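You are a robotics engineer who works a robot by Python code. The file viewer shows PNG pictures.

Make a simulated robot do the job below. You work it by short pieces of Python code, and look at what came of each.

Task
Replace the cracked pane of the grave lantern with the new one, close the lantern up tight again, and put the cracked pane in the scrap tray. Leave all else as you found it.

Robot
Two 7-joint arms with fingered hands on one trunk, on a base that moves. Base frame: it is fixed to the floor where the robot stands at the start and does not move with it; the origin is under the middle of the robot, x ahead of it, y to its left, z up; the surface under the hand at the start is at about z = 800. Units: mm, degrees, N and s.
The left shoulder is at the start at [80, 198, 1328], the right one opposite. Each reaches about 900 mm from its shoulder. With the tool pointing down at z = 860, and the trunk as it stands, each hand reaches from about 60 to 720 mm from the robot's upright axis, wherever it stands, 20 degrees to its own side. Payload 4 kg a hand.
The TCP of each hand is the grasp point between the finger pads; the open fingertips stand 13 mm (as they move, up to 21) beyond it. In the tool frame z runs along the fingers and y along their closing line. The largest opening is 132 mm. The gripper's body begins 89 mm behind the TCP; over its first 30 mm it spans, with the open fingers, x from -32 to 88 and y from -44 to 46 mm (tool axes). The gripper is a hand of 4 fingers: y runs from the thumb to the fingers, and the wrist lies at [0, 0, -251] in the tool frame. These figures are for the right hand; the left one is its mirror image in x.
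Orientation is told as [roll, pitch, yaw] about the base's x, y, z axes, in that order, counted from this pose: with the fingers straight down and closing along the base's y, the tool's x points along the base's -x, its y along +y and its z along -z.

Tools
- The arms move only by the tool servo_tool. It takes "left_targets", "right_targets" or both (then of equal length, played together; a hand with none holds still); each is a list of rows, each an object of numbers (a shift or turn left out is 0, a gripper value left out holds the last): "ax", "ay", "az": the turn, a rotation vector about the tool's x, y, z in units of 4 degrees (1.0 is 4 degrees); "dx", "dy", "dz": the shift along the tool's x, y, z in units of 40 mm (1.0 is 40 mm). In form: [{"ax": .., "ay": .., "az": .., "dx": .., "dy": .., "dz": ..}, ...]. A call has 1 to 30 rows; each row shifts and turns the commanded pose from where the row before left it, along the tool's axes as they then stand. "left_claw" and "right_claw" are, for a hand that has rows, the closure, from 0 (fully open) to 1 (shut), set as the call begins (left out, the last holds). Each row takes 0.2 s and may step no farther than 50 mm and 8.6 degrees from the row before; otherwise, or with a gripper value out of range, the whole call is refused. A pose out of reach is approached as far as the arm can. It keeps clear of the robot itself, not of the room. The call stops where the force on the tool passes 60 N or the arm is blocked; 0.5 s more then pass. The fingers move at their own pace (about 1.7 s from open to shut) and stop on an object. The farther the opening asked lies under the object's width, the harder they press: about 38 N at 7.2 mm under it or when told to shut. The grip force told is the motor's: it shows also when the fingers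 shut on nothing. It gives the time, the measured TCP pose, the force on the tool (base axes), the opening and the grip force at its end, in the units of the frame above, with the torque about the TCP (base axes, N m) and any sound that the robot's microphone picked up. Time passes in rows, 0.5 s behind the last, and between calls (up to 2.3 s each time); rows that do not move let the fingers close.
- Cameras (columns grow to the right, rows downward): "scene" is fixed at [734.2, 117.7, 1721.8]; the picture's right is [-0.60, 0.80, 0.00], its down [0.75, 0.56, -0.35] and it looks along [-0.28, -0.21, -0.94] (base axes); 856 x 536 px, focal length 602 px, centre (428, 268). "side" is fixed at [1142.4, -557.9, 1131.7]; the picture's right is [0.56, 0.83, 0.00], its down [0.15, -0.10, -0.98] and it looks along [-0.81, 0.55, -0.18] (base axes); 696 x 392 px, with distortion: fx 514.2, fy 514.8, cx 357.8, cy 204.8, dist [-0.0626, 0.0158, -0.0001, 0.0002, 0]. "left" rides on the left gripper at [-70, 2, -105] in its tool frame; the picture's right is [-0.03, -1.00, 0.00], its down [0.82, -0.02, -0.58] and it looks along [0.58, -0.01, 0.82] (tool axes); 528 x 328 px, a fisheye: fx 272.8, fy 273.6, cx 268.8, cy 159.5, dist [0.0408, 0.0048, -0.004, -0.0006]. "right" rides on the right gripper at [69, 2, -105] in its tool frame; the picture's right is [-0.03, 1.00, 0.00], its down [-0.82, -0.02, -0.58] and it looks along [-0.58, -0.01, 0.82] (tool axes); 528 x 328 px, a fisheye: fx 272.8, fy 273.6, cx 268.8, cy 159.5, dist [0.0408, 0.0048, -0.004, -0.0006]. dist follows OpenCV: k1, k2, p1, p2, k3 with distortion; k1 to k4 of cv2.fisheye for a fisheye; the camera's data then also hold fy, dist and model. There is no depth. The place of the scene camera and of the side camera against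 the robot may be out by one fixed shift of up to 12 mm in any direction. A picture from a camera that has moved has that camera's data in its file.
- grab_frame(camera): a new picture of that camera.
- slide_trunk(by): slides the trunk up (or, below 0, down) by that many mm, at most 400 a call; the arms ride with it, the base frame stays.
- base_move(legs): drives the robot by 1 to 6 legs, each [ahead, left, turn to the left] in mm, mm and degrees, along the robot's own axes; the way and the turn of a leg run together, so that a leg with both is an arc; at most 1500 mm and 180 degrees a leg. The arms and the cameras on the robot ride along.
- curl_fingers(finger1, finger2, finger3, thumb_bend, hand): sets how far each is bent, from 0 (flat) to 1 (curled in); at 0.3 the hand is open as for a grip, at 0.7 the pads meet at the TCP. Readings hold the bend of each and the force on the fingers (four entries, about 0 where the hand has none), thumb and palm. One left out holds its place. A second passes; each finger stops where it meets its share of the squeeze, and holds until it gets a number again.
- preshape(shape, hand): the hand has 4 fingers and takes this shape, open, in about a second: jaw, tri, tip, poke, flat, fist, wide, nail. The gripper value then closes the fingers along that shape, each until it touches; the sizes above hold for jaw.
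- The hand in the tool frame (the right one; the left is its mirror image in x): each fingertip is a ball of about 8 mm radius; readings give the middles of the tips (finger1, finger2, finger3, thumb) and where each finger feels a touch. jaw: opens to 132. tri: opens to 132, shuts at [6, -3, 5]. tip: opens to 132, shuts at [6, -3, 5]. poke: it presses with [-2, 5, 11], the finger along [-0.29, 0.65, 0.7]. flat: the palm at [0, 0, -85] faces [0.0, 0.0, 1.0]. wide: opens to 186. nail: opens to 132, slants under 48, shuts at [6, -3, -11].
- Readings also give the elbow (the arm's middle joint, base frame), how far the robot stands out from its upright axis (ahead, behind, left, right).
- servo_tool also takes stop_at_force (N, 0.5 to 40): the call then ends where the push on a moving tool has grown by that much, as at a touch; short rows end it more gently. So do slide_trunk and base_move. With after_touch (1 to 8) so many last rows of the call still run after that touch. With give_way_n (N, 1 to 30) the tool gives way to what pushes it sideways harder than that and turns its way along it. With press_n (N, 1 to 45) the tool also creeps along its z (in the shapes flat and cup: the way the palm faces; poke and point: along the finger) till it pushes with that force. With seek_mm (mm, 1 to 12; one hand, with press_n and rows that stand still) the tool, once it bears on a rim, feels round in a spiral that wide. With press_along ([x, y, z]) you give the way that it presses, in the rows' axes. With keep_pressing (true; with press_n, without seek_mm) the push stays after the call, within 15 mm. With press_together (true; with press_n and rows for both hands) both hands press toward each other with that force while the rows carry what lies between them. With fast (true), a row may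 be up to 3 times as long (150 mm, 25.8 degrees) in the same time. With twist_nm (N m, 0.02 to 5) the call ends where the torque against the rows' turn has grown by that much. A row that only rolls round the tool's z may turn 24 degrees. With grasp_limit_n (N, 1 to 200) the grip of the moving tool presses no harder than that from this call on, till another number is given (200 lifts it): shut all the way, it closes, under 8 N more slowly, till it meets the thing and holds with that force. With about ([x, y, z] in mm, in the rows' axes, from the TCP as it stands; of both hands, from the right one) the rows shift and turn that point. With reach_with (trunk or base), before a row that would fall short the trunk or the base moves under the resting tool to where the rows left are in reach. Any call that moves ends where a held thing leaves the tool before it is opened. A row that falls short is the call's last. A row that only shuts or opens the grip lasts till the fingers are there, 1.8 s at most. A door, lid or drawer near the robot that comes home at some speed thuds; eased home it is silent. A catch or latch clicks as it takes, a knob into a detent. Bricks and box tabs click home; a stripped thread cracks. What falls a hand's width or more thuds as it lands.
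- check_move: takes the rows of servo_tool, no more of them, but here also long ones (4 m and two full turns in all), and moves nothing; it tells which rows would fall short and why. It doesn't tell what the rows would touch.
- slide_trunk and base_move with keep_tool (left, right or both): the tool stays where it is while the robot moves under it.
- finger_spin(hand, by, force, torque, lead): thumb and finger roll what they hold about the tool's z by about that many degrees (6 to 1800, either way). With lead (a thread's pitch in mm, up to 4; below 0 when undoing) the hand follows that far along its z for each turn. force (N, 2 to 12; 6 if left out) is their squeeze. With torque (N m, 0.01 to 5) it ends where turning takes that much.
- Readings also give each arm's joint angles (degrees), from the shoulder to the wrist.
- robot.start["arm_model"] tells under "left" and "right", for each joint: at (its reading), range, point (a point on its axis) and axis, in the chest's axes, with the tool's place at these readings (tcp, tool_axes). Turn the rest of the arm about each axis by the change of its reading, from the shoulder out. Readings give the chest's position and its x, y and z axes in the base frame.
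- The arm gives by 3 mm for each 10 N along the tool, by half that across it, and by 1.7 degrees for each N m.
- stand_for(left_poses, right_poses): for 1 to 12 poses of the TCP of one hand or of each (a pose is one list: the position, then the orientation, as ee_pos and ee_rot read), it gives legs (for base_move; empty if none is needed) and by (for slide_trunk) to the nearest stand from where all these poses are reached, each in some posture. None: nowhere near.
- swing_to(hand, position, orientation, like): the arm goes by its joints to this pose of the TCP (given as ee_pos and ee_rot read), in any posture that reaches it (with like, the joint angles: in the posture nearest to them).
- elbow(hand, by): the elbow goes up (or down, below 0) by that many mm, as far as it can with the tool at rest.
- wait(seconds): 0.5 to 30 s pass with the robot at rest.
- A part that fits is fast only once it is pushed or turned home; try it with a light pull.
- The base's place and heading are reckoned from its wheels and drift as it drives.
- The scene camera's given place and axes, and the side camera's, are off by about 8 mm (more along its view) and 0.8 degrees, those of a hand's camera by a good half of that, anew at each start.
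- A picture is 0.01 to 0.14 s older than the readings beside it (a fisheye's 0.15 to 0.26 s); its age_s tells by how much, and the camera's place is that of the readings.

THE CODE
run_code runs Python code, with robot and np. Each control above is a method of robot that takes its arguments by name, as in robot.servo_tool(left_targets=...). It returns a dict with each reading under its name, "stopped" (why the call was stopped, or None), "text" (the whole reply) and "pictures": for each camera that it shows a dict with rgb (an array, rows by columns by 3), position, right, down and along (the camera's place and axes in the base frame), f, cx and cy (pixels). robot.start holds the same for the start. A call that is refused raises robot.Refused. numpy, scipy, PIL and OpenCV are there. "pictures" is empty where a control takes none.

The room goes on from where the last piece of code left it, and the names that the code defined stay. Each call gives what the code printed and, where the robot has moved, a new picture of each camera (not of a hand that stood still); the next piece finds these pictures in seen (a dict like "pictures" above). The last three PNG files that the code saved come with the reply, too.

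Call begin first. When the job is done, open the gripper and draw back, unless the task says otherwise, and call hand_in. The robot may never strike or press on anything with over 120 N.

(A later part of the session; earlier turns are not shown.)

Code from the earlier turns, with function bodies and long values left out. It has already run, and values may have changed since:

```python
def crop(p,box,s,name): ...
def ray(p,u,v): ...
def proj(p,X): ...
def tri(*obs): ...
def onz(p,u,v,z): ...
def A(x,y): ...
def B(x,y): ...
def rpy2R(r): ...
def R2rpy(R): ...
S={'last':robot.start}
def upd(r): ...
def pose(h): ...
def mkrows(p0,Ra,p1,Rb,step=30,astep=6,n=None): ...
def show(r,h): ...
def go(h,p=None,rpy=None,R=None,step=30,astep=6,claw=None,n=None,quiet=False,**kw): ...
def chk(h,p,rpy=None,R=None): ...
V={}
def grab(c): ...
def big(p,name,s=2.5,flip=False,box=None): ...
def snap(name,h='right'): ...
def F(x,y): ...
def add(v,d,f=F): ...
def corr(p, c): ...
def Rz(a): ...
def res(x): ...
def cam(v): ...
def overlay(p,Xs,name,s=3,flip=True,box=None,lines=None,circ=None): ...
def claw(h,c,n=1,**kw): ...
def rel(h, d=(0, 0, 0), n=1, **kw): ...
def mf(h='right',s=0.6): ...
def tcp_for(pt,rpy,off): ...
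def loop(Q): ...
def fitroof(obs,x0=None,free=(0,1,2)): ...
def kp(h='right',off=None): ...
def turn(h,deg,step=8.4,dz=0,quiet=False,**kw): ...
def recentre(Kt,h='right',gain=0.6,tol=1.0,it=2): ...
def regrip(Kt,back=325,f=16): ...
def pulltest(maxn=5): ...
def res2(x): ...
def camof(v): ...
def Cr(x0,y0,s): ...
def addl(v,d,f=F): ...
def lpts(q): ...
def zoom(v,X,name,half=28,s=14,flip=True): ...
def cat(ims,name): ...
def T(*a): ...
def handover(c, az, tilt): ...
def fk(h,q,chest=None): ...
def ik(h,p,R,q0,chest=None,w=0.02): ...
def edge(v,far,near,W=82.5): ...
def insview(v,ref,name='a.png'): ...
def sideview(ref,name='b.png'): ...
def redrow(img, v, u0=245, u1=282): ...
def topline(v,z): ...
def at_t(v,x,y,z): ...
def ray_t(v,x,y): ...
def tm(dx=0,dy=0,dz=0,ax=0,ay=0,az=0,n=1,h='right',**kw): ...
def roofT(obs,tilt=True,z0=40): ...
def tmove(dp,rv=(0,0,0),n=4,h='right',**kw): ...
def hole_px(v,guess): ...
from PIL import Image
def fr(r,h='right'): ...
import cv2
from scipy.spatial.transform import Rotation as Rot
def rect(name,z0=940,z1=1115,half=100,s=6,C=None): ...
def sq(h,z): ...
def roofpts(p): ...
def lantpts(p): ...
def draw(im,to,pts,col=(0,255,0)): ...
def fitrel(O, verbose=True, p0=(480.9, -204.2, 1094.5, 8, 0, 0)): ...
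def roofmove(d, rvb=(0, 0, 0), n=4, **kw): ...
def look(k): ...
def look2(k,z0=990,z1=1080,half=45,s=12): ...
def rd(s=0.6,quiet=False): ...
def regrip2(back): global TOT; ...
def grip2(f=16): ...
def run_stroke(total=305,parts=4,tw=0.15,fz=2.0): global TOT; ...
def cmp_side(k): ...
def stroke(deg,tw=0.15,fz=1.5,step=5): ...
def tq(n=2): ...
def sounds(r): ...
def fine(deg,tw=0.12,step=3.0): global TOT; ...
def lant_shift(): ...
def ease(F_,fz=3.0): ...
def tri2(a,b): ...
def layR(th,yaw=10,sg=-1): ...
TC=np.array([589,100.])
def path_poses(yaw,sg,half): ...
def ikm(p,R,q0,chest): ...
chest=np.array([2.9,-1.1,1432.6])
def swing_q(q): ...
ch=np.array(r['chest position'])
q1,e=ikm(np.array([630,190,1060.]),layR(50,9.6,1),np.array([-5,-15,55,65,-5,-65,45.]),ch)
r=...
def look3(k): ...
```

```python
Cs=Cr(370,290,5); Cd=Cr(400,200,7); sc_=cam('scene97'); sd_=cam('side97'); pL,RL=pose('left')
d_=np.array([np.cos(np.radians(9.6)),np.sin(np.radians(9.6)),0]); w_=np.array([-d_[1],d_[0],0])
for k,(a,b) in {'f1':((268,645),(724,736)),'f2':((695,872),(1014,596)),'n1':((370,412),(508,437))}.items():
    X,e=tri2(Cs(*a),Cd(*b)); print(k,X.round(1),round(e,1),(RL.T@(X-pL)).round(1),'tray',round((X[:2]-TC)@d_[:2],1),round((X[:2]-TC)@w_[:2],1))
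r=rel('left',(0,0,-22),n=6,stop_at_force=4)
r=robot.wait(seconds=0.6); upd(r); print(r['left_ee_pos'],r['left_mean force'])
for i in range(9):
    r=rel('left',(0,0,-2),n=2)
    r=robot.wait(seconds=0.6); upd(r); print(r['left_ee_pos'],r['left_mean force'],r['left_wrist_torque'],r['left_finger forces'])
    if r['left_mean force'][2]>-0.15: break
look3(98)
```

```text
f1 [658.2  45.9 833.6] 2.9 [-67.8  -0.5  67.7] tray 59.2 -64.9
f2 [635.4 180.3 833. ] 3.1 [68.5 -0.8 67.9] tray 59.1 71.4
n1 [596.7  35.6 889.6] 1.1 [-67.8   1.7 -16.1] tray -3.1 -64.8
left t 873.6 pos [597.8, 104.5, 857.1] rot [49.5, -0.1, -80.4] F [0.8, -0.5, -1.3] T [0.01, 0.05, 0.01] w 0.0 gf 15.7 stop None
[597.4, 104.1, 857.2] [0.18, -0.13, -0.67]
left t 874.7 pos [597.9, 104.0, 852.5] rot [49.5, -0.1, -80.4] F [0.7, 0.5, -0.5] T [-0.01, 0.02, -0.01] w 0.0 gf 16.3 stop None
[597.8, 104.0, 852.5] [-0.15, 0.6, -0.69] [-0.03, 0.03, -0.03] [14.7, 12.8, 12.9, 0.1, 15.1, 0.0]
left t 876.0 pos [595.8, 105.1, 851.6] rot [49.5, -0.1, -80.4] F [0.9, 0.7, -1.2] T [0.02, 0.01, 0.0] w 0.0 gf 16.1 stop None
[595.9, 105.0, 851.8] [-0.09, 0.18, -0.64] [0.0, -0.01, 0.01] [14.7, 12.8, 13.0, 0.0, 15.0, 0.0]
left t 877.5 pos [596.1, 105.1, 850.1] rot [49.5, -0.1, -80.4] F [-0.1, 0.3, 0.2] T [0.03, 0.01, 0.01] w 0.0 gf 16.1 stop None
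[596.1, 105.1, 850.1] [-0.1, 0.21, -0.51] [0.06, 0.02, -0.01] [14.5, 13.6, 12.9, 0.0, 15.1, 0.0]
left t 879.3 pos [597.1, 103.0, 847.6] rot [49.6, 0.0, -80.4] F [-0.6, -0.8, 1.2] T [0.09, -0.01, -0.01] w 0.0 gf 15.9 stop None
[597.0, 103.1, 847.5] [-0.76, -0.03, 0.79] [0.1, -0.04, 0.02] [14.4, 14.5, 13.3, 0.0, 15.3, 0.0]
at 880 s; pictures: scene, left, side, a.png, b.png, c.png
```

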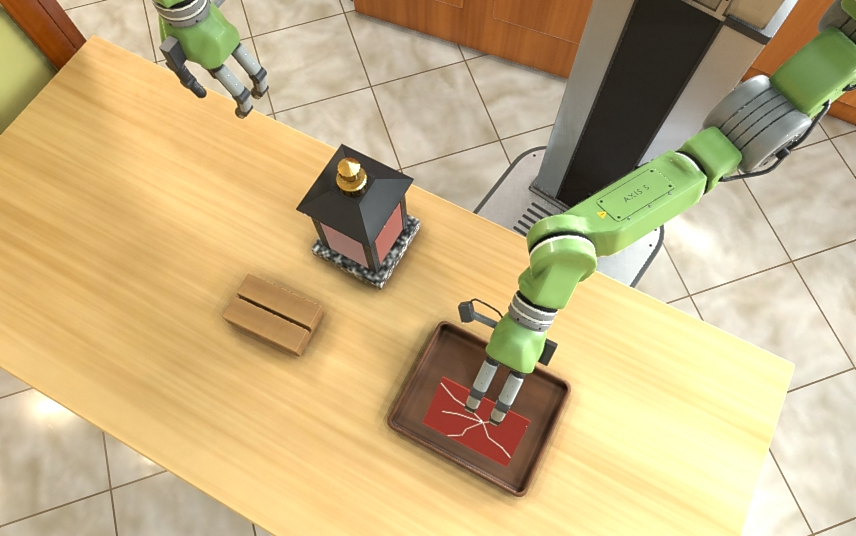

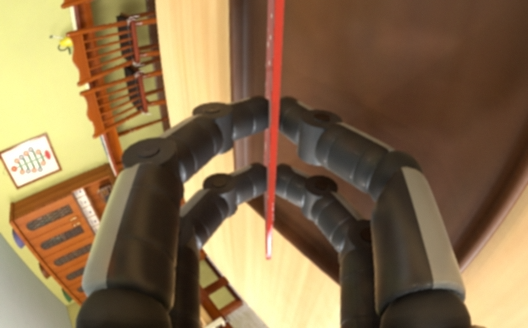

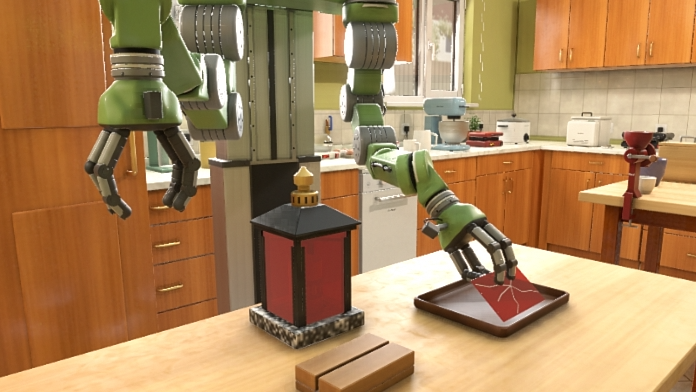

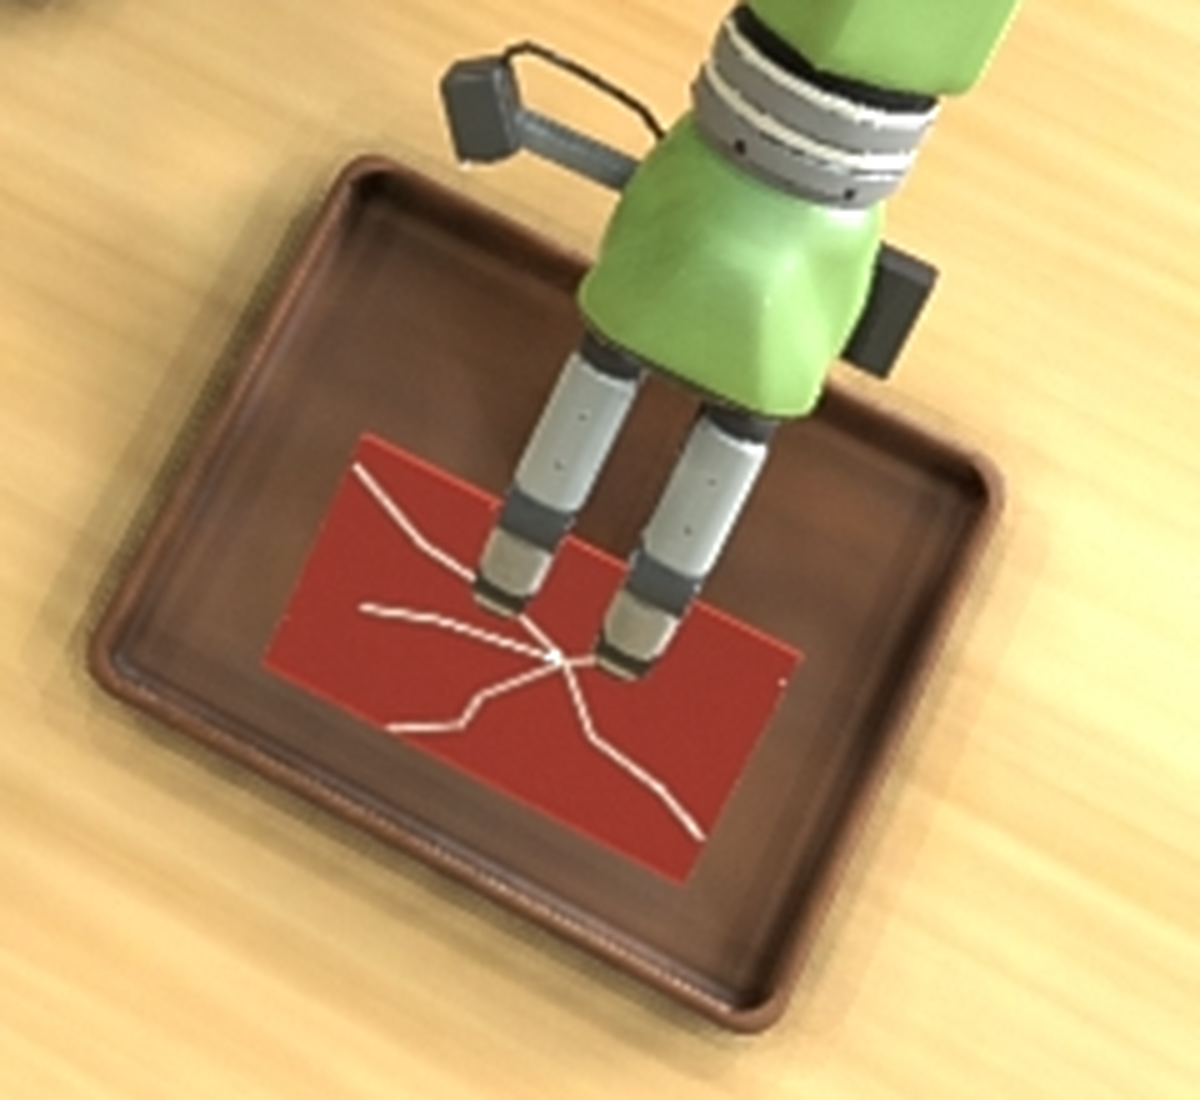

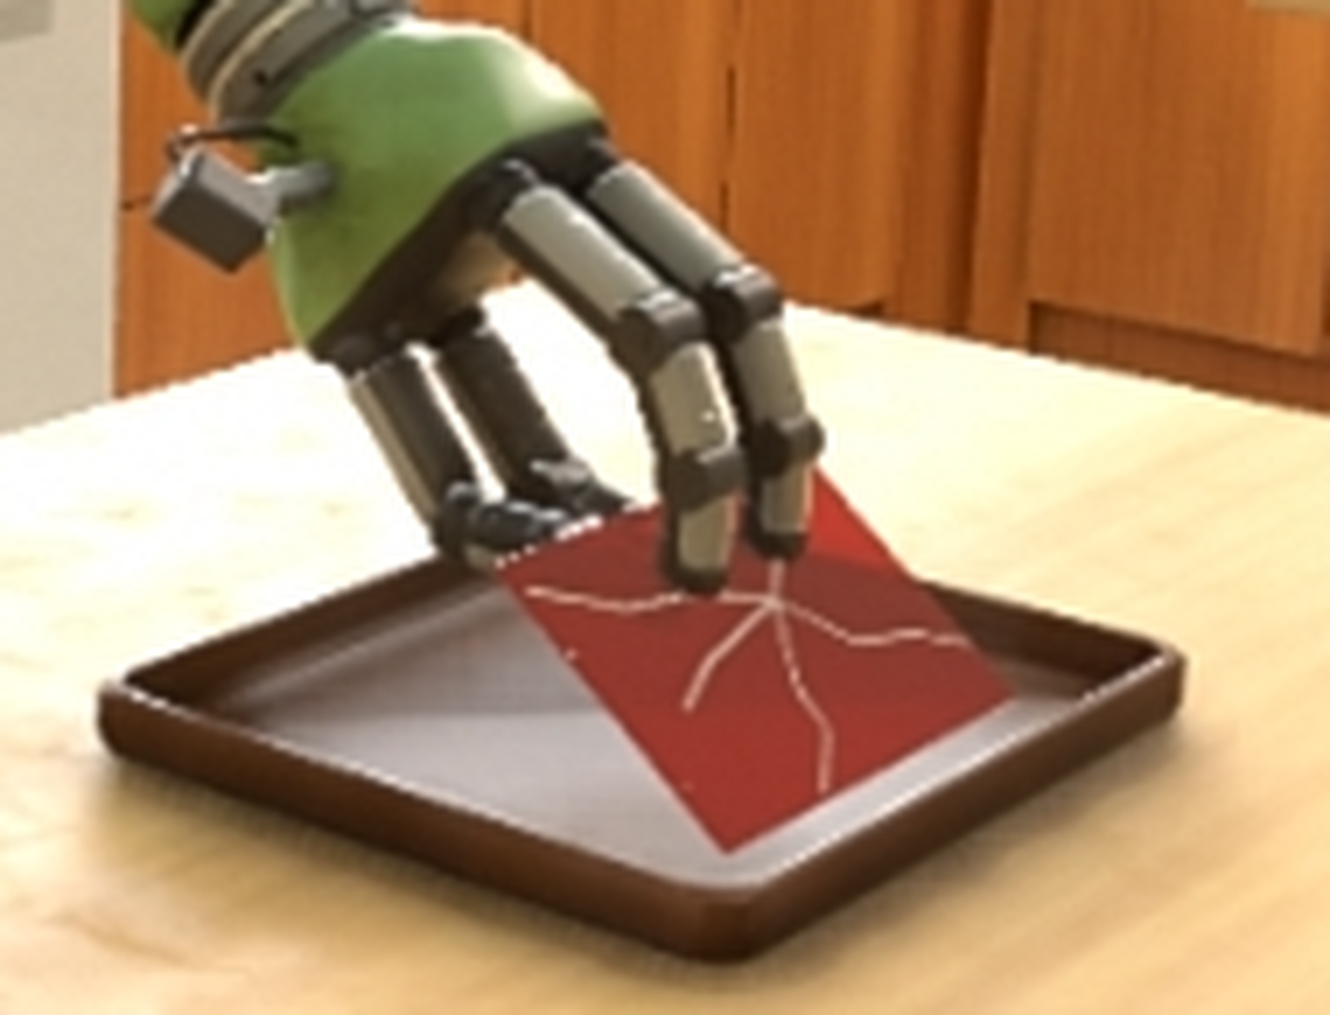

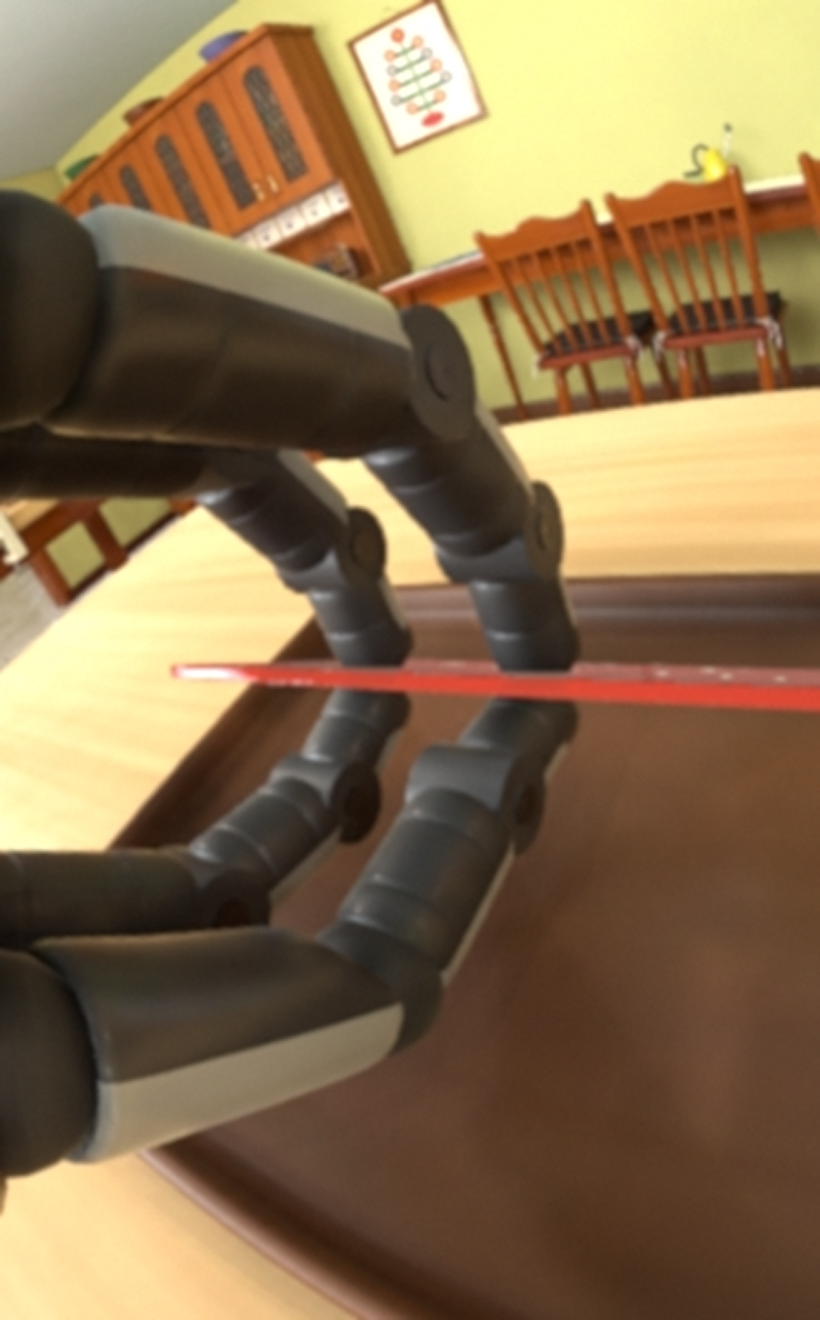

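```python
r=robot.curl_fingers(finger1=0.66,finger2=0.66,hand='left'); upd(r); fr(r,'left')
r=robot.curl_fingers(finger1=0.55,finger2=0.55,hand='left'); upd(r); fr(r,'left')
look3(99)
```

```text
bend [0.67, 0.67, 0.71, 0.7] ff [0.0, 0.0, 0.0, 0.0, 0.3, 0.1] tips [[-17.6, 13.6, 5.5], [17.4, 13.5, 5.1], [17.9, -7.2, 5.6], [-17.8, -7.3, 3.5]] touch None F [-0.4, 0.4, 0.3] stop None
bend [0.55, 0.55, 0.71, 0.7] ff [0.1, 0.0, 0.2, 0.0, 0.2, 0.0] tips [[-17.4, 32.0, 5.2], [18.1, 31.9, 4.7], [17.9, -7.2, 5.6], [-17.8, -7.3, 3.5]] touch None F [0.0, 0.3, -2.1] stop None
at 883 s; pictures: scene, left, side, a.png, b.png, c.png
```

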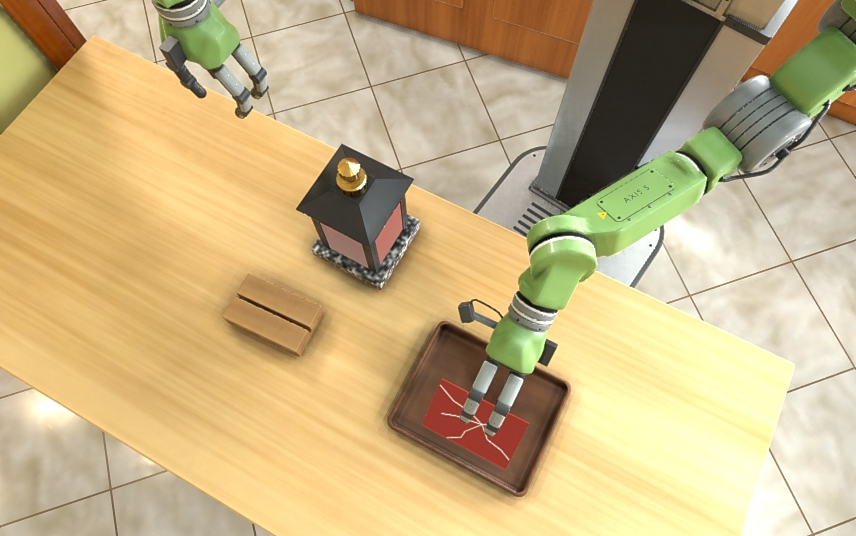

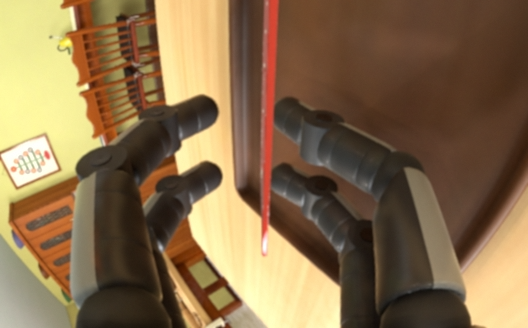

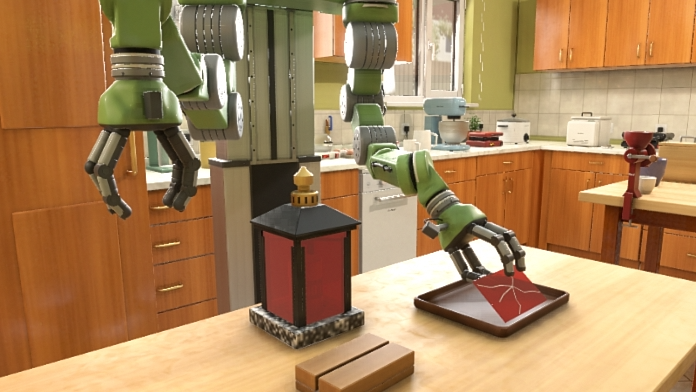

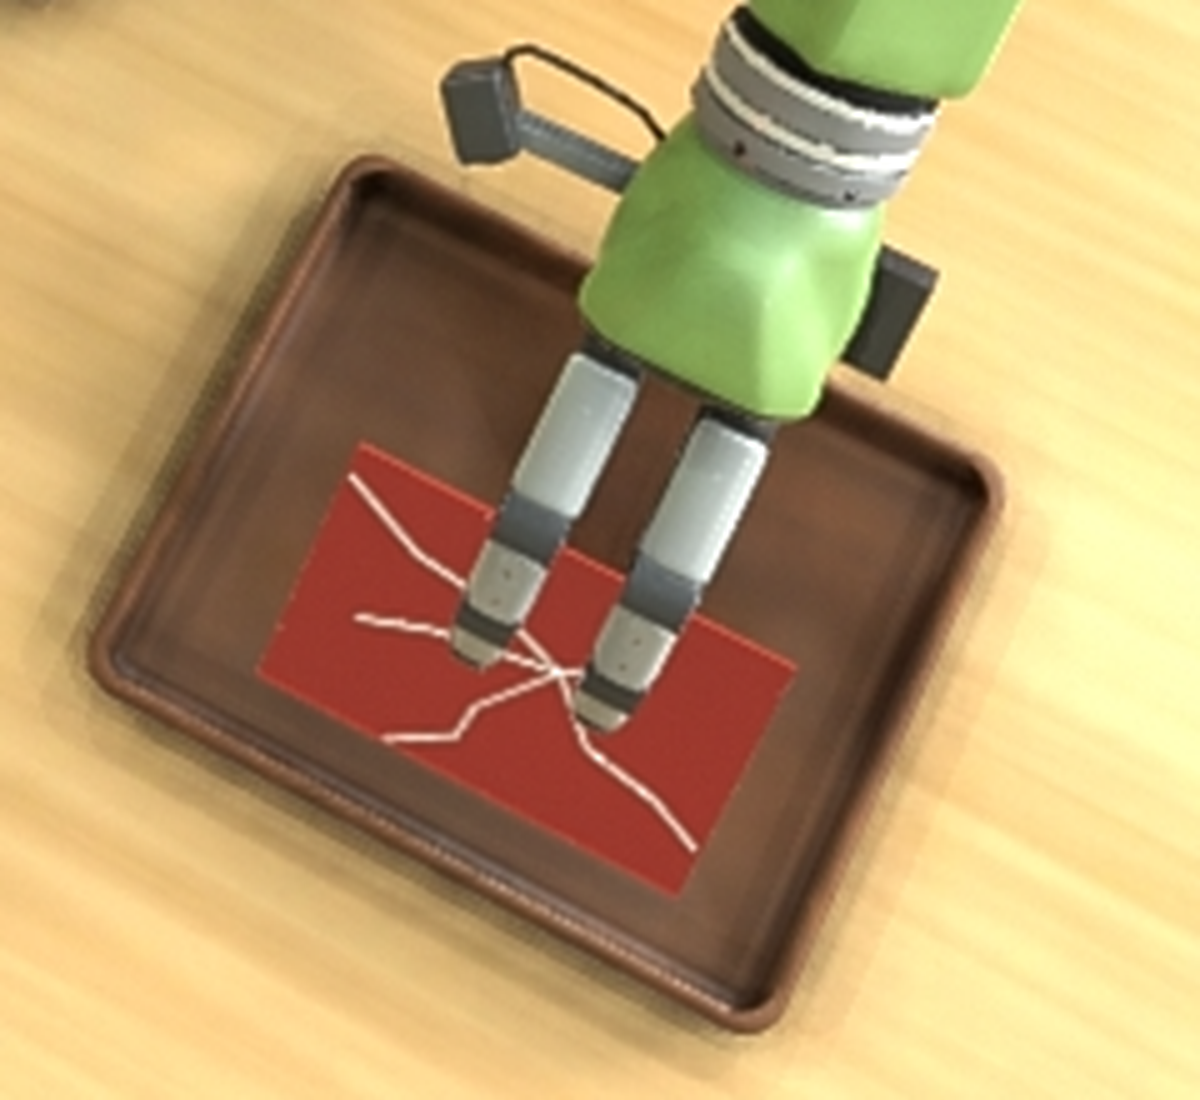

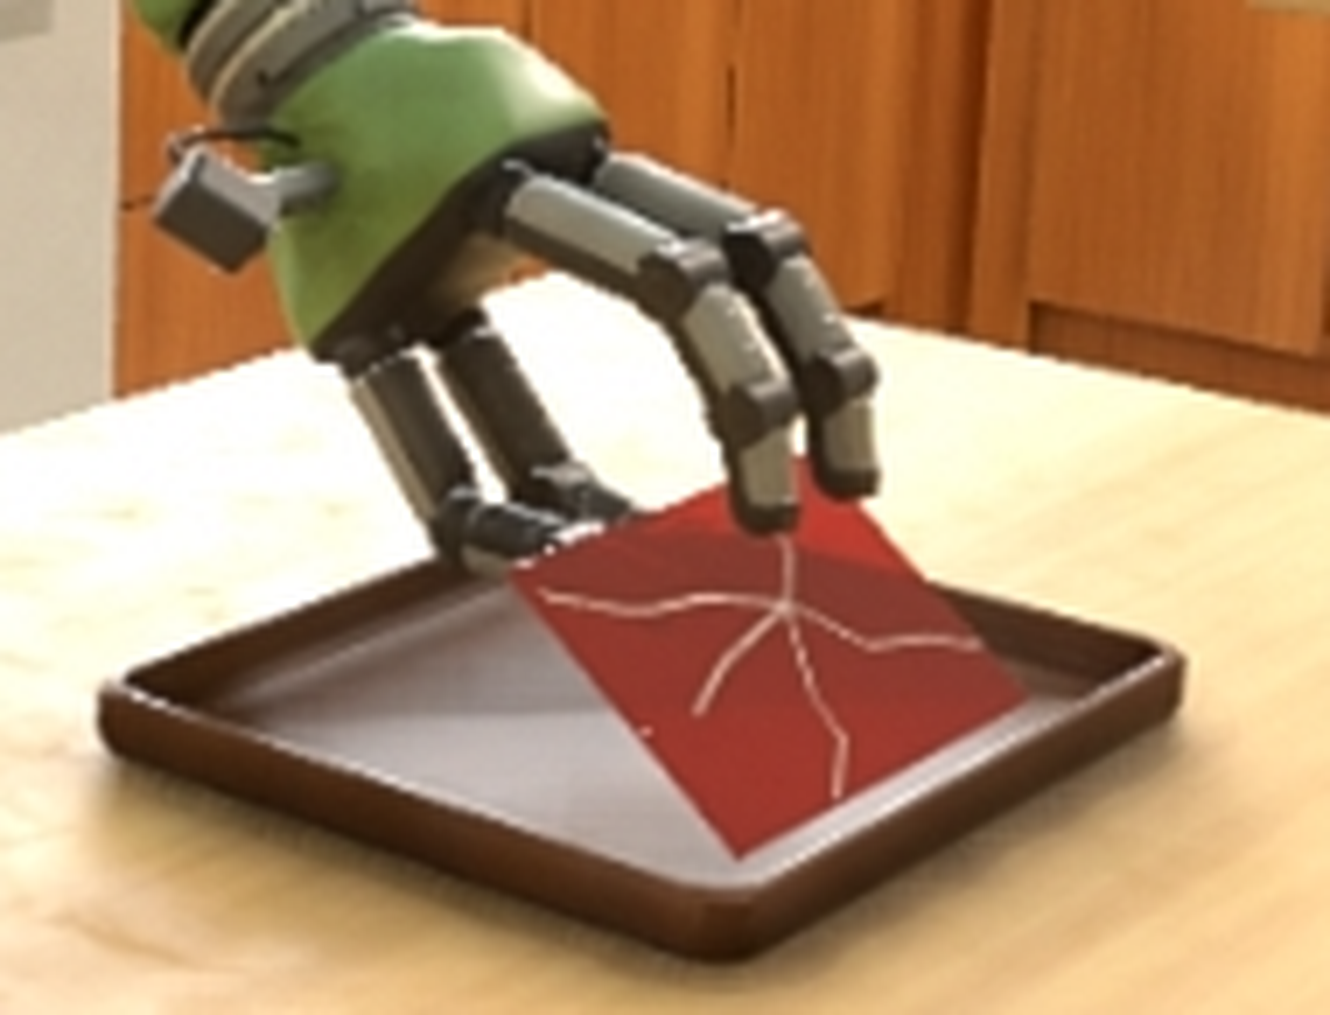

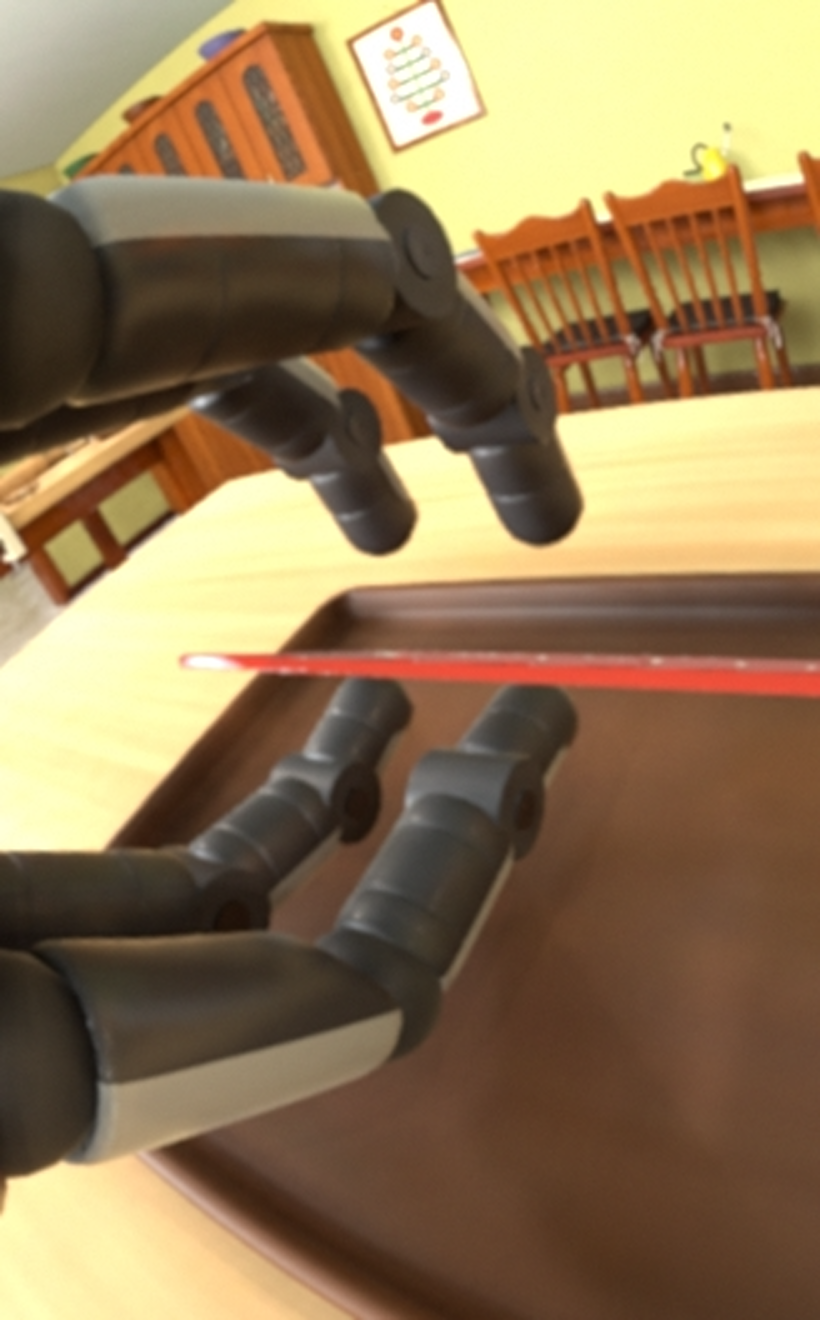

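```python
r=robot.curl_fingers(finger1=0.4,finger2=0.4,hand='left'); upd(r)
TIP=np.array([0,-7.2,4.5]); FLOOR=804.5
pL,RL=pose('left'); tip0=pL+RL@TIP
Fp=pL+RL@np.array([0,0,67.8])+d_*2.5; Fp[2]=FLOOR
v=tip0-Fp; L=np.hypot(v@d_,v[2]); a0=np.arctan2(v[2],-(v@d_)); a1=np.arcsin(12.5/L)
print(tip0.round(1),Fp.round(1),L,np.degrees([a0,a1]))
def rows_for(poses,h='left'):
    p,R=pose(h); rows=[]
    for P_,R_ in poses:
        dt=R.T@(P_-p); rv=np.degrees(Rot.from_matrix(R.T@R_).as_rotvec())
        rows.append(dict(dx=dt[0]/40,dy=dt[1]/40,dz=dt[2]/40,ax=rv[0]/4,ay=rv[1]/4,az=rv[2]/4)); p,R=P_,R_
    return rows
poses=[]
for s_ in np.linspace(0,1,15)[1:]:
    a=a0+(a1-a0)*s_; th=49.6+(40-49.6)*s_; R_=layR(th,9.6,1)
    tip=Fp-d_*L*np.cos(a)+np.array([0,0,L*np.sin(a)]); poses.append((tip-R_@TIP,R_))
print(poses[-1][0])
r=robot.servo_tool(left_targets=rows_for(poses),stop_at_force=4); upd(r); show(r,'left'); print(sounds(r))
r=robot.wait(seconds=0.5); upd(r); print(r['left_mean force']); pL,RL=pose('left'); print('tip',(pL+RL@TIP).round(1))
look3(100)
```

```text
[596.  103.  838.7] [650.4 112.1 804.5] 64.97882103825036 [31.76 11.09]
[590.15 101.93 825.08]
left t 887.6 pos [590.7, 102.4, 825.4] rot [40.2, -0.1, -80.5] F [1.0, -0.3, -0.4] T [0.01, -0.01, 0.03] w 48.8 gf 0.0 stop None
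[]
[-0.2, 0.06, -0.29]
tip [588.  102.1 817.3]
at 889 s; pictures: scene, left, side, a.png, b.png, c.png
```

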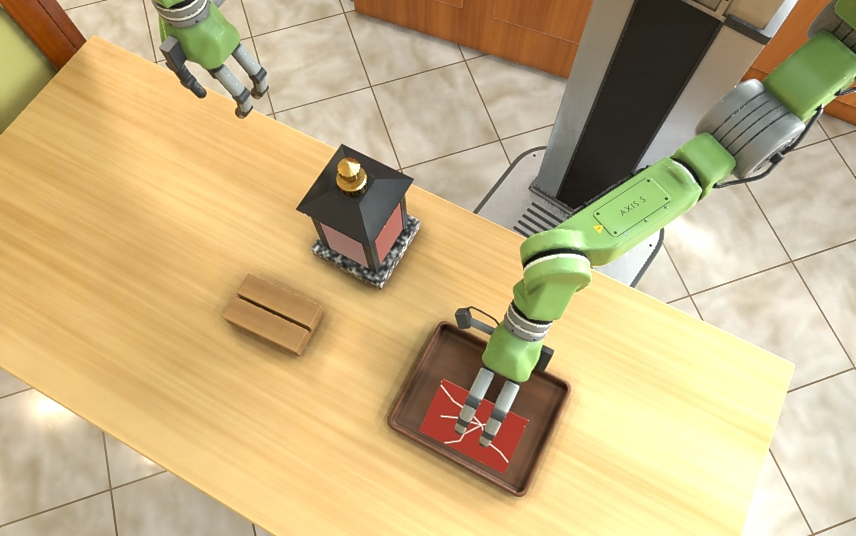

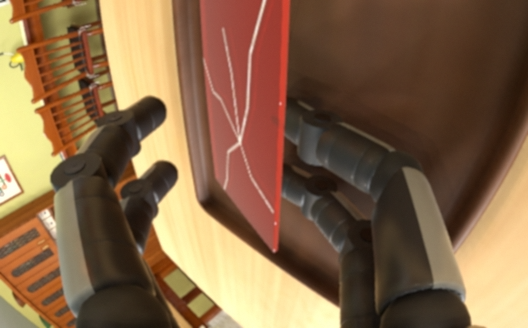

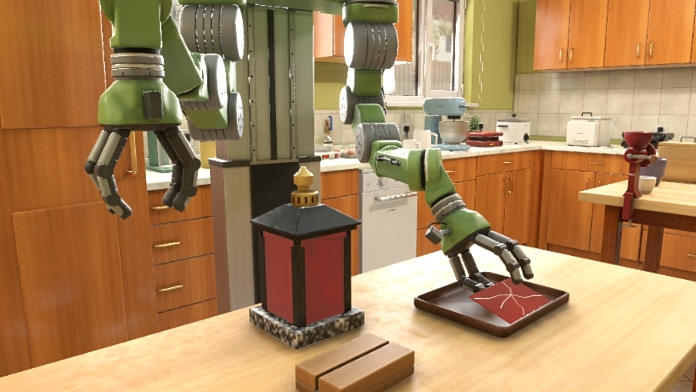

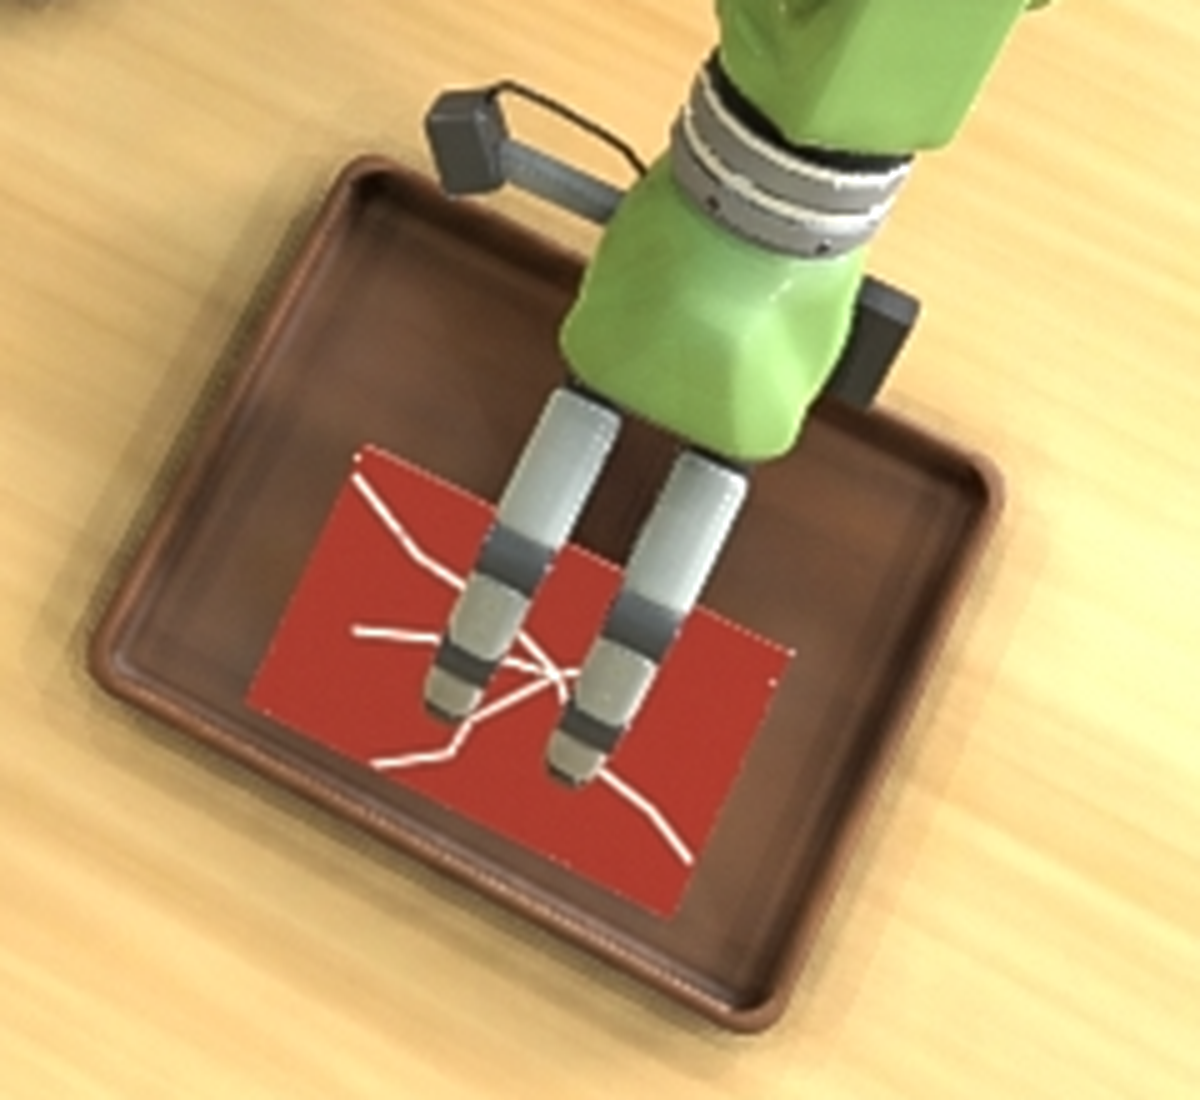

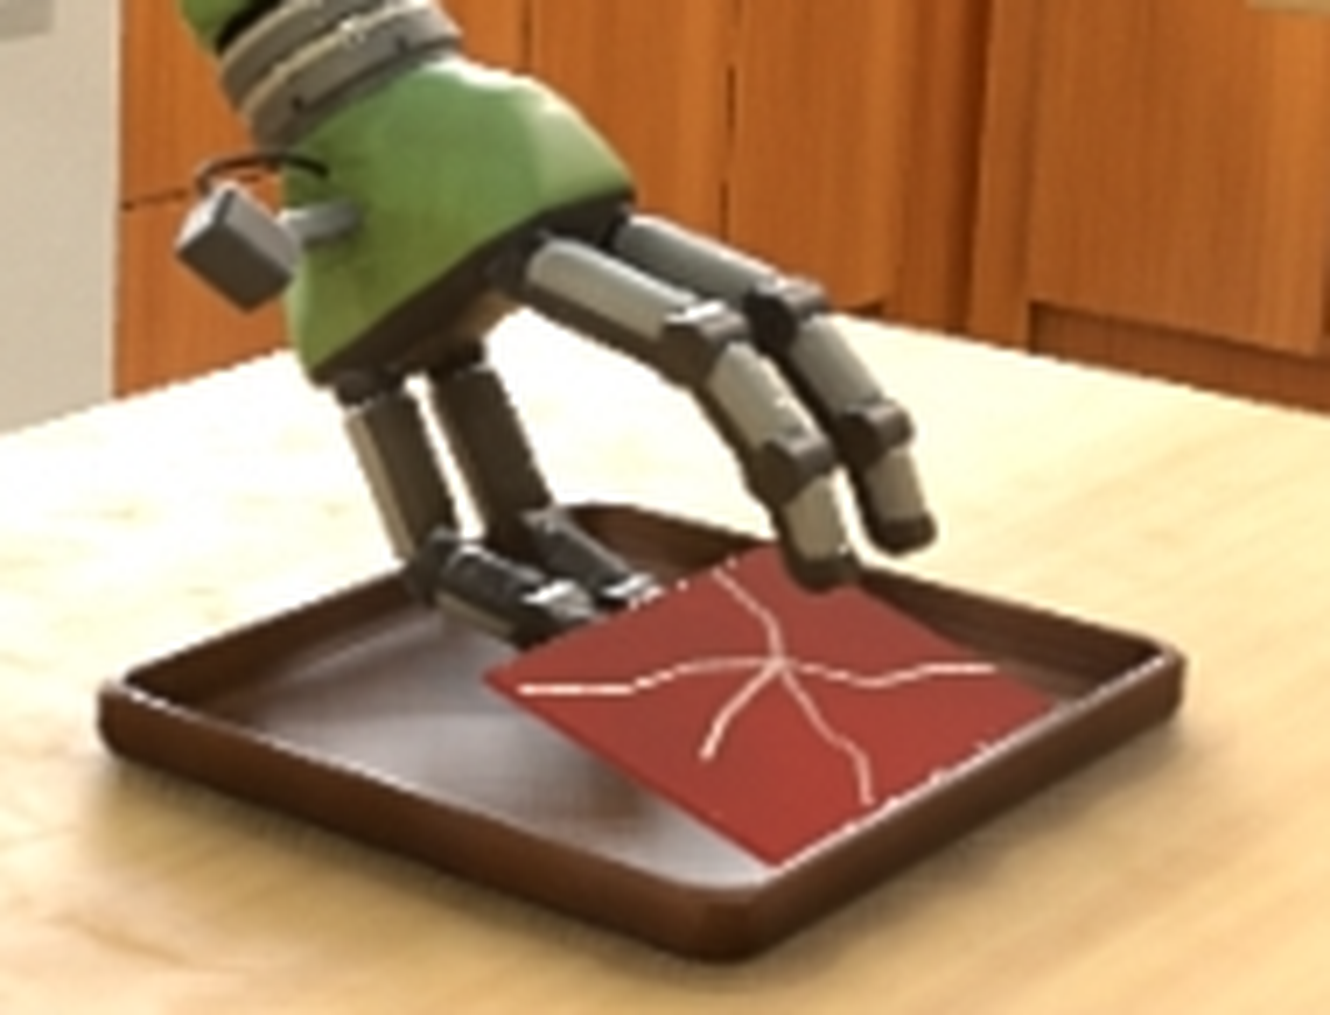

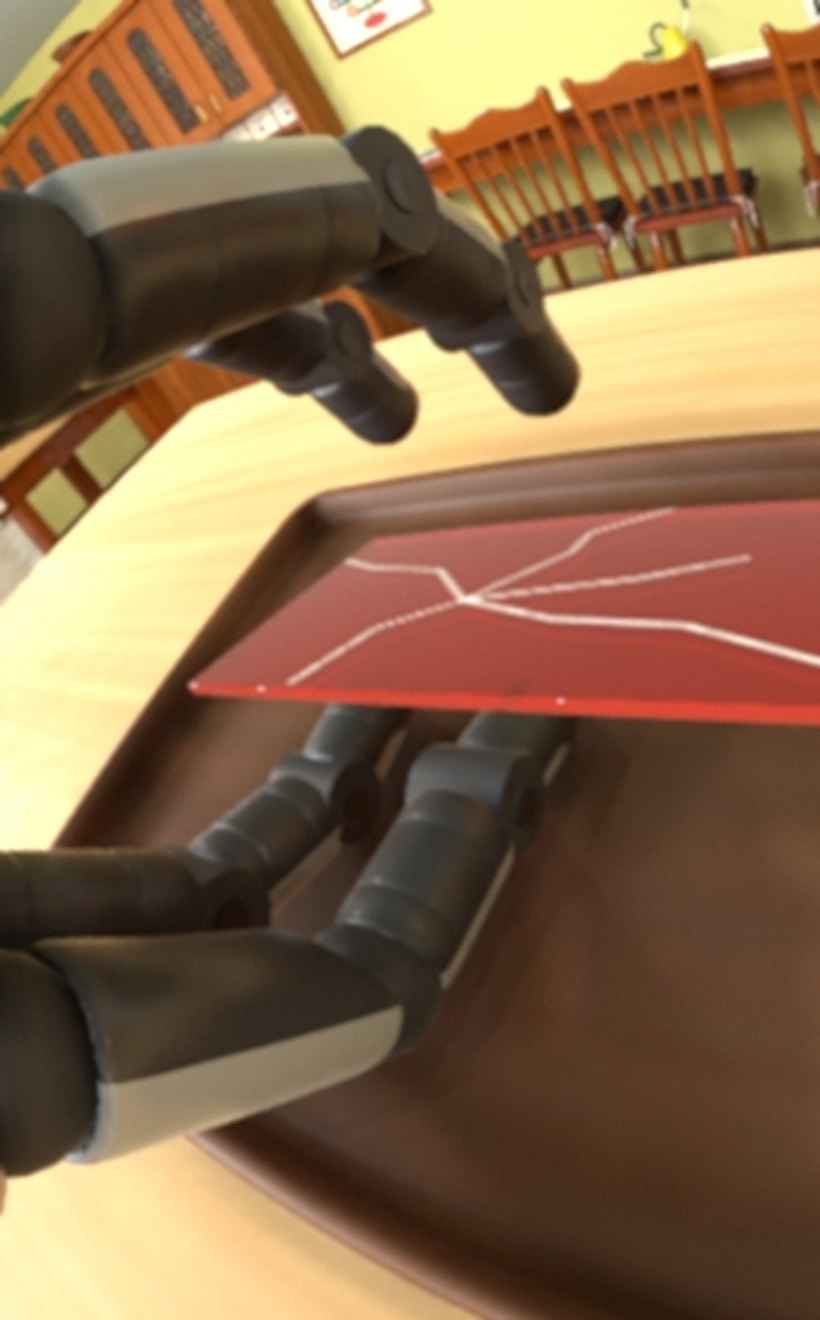

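```python
pL,RL=pose('left'); tip0=pL+RL@TIP
poses=[]
for s_ in np.linspace(0,1,21)[1:]:
    th=40.2+(20-40.2)*s_; R_=layR(th,9.6,1)
    tip=tip0-d_*28*s_+np.array([0,0,-1.5*min(1,3*s_)]); poses.append((tip-R_@TIP,R_))
r=robot.servo_tool(left_targets=rows_for(poses),stop_at_force=4); upd(r); show(r,'left'); print(sounds(r))
r=robot.wait(seconds=0.5); upd(r); print(r['left_mean force'],r['left_finger forces']); pL,RL=pose('left'); print('tip',(pL+RL@TIP).round(1))
look3(101)
```

```text
left t 893.0 pos [563.2, 99.8, 823.9] rot [20.0, 0.4, -80.4] F [0.1, -0.2, 0.2] T [0.02, 0.01, 0.0] w 48.3 gf 0.0 stop None
[]
[0.01, 0.26, -0.15] [0.0, 0.0, 0.0, 0.0, 0.0, 0.0]
tip [558.   98.9 817.2]
at 894 s; pictures: scene, left, side, a.png, b.png, c.png
```

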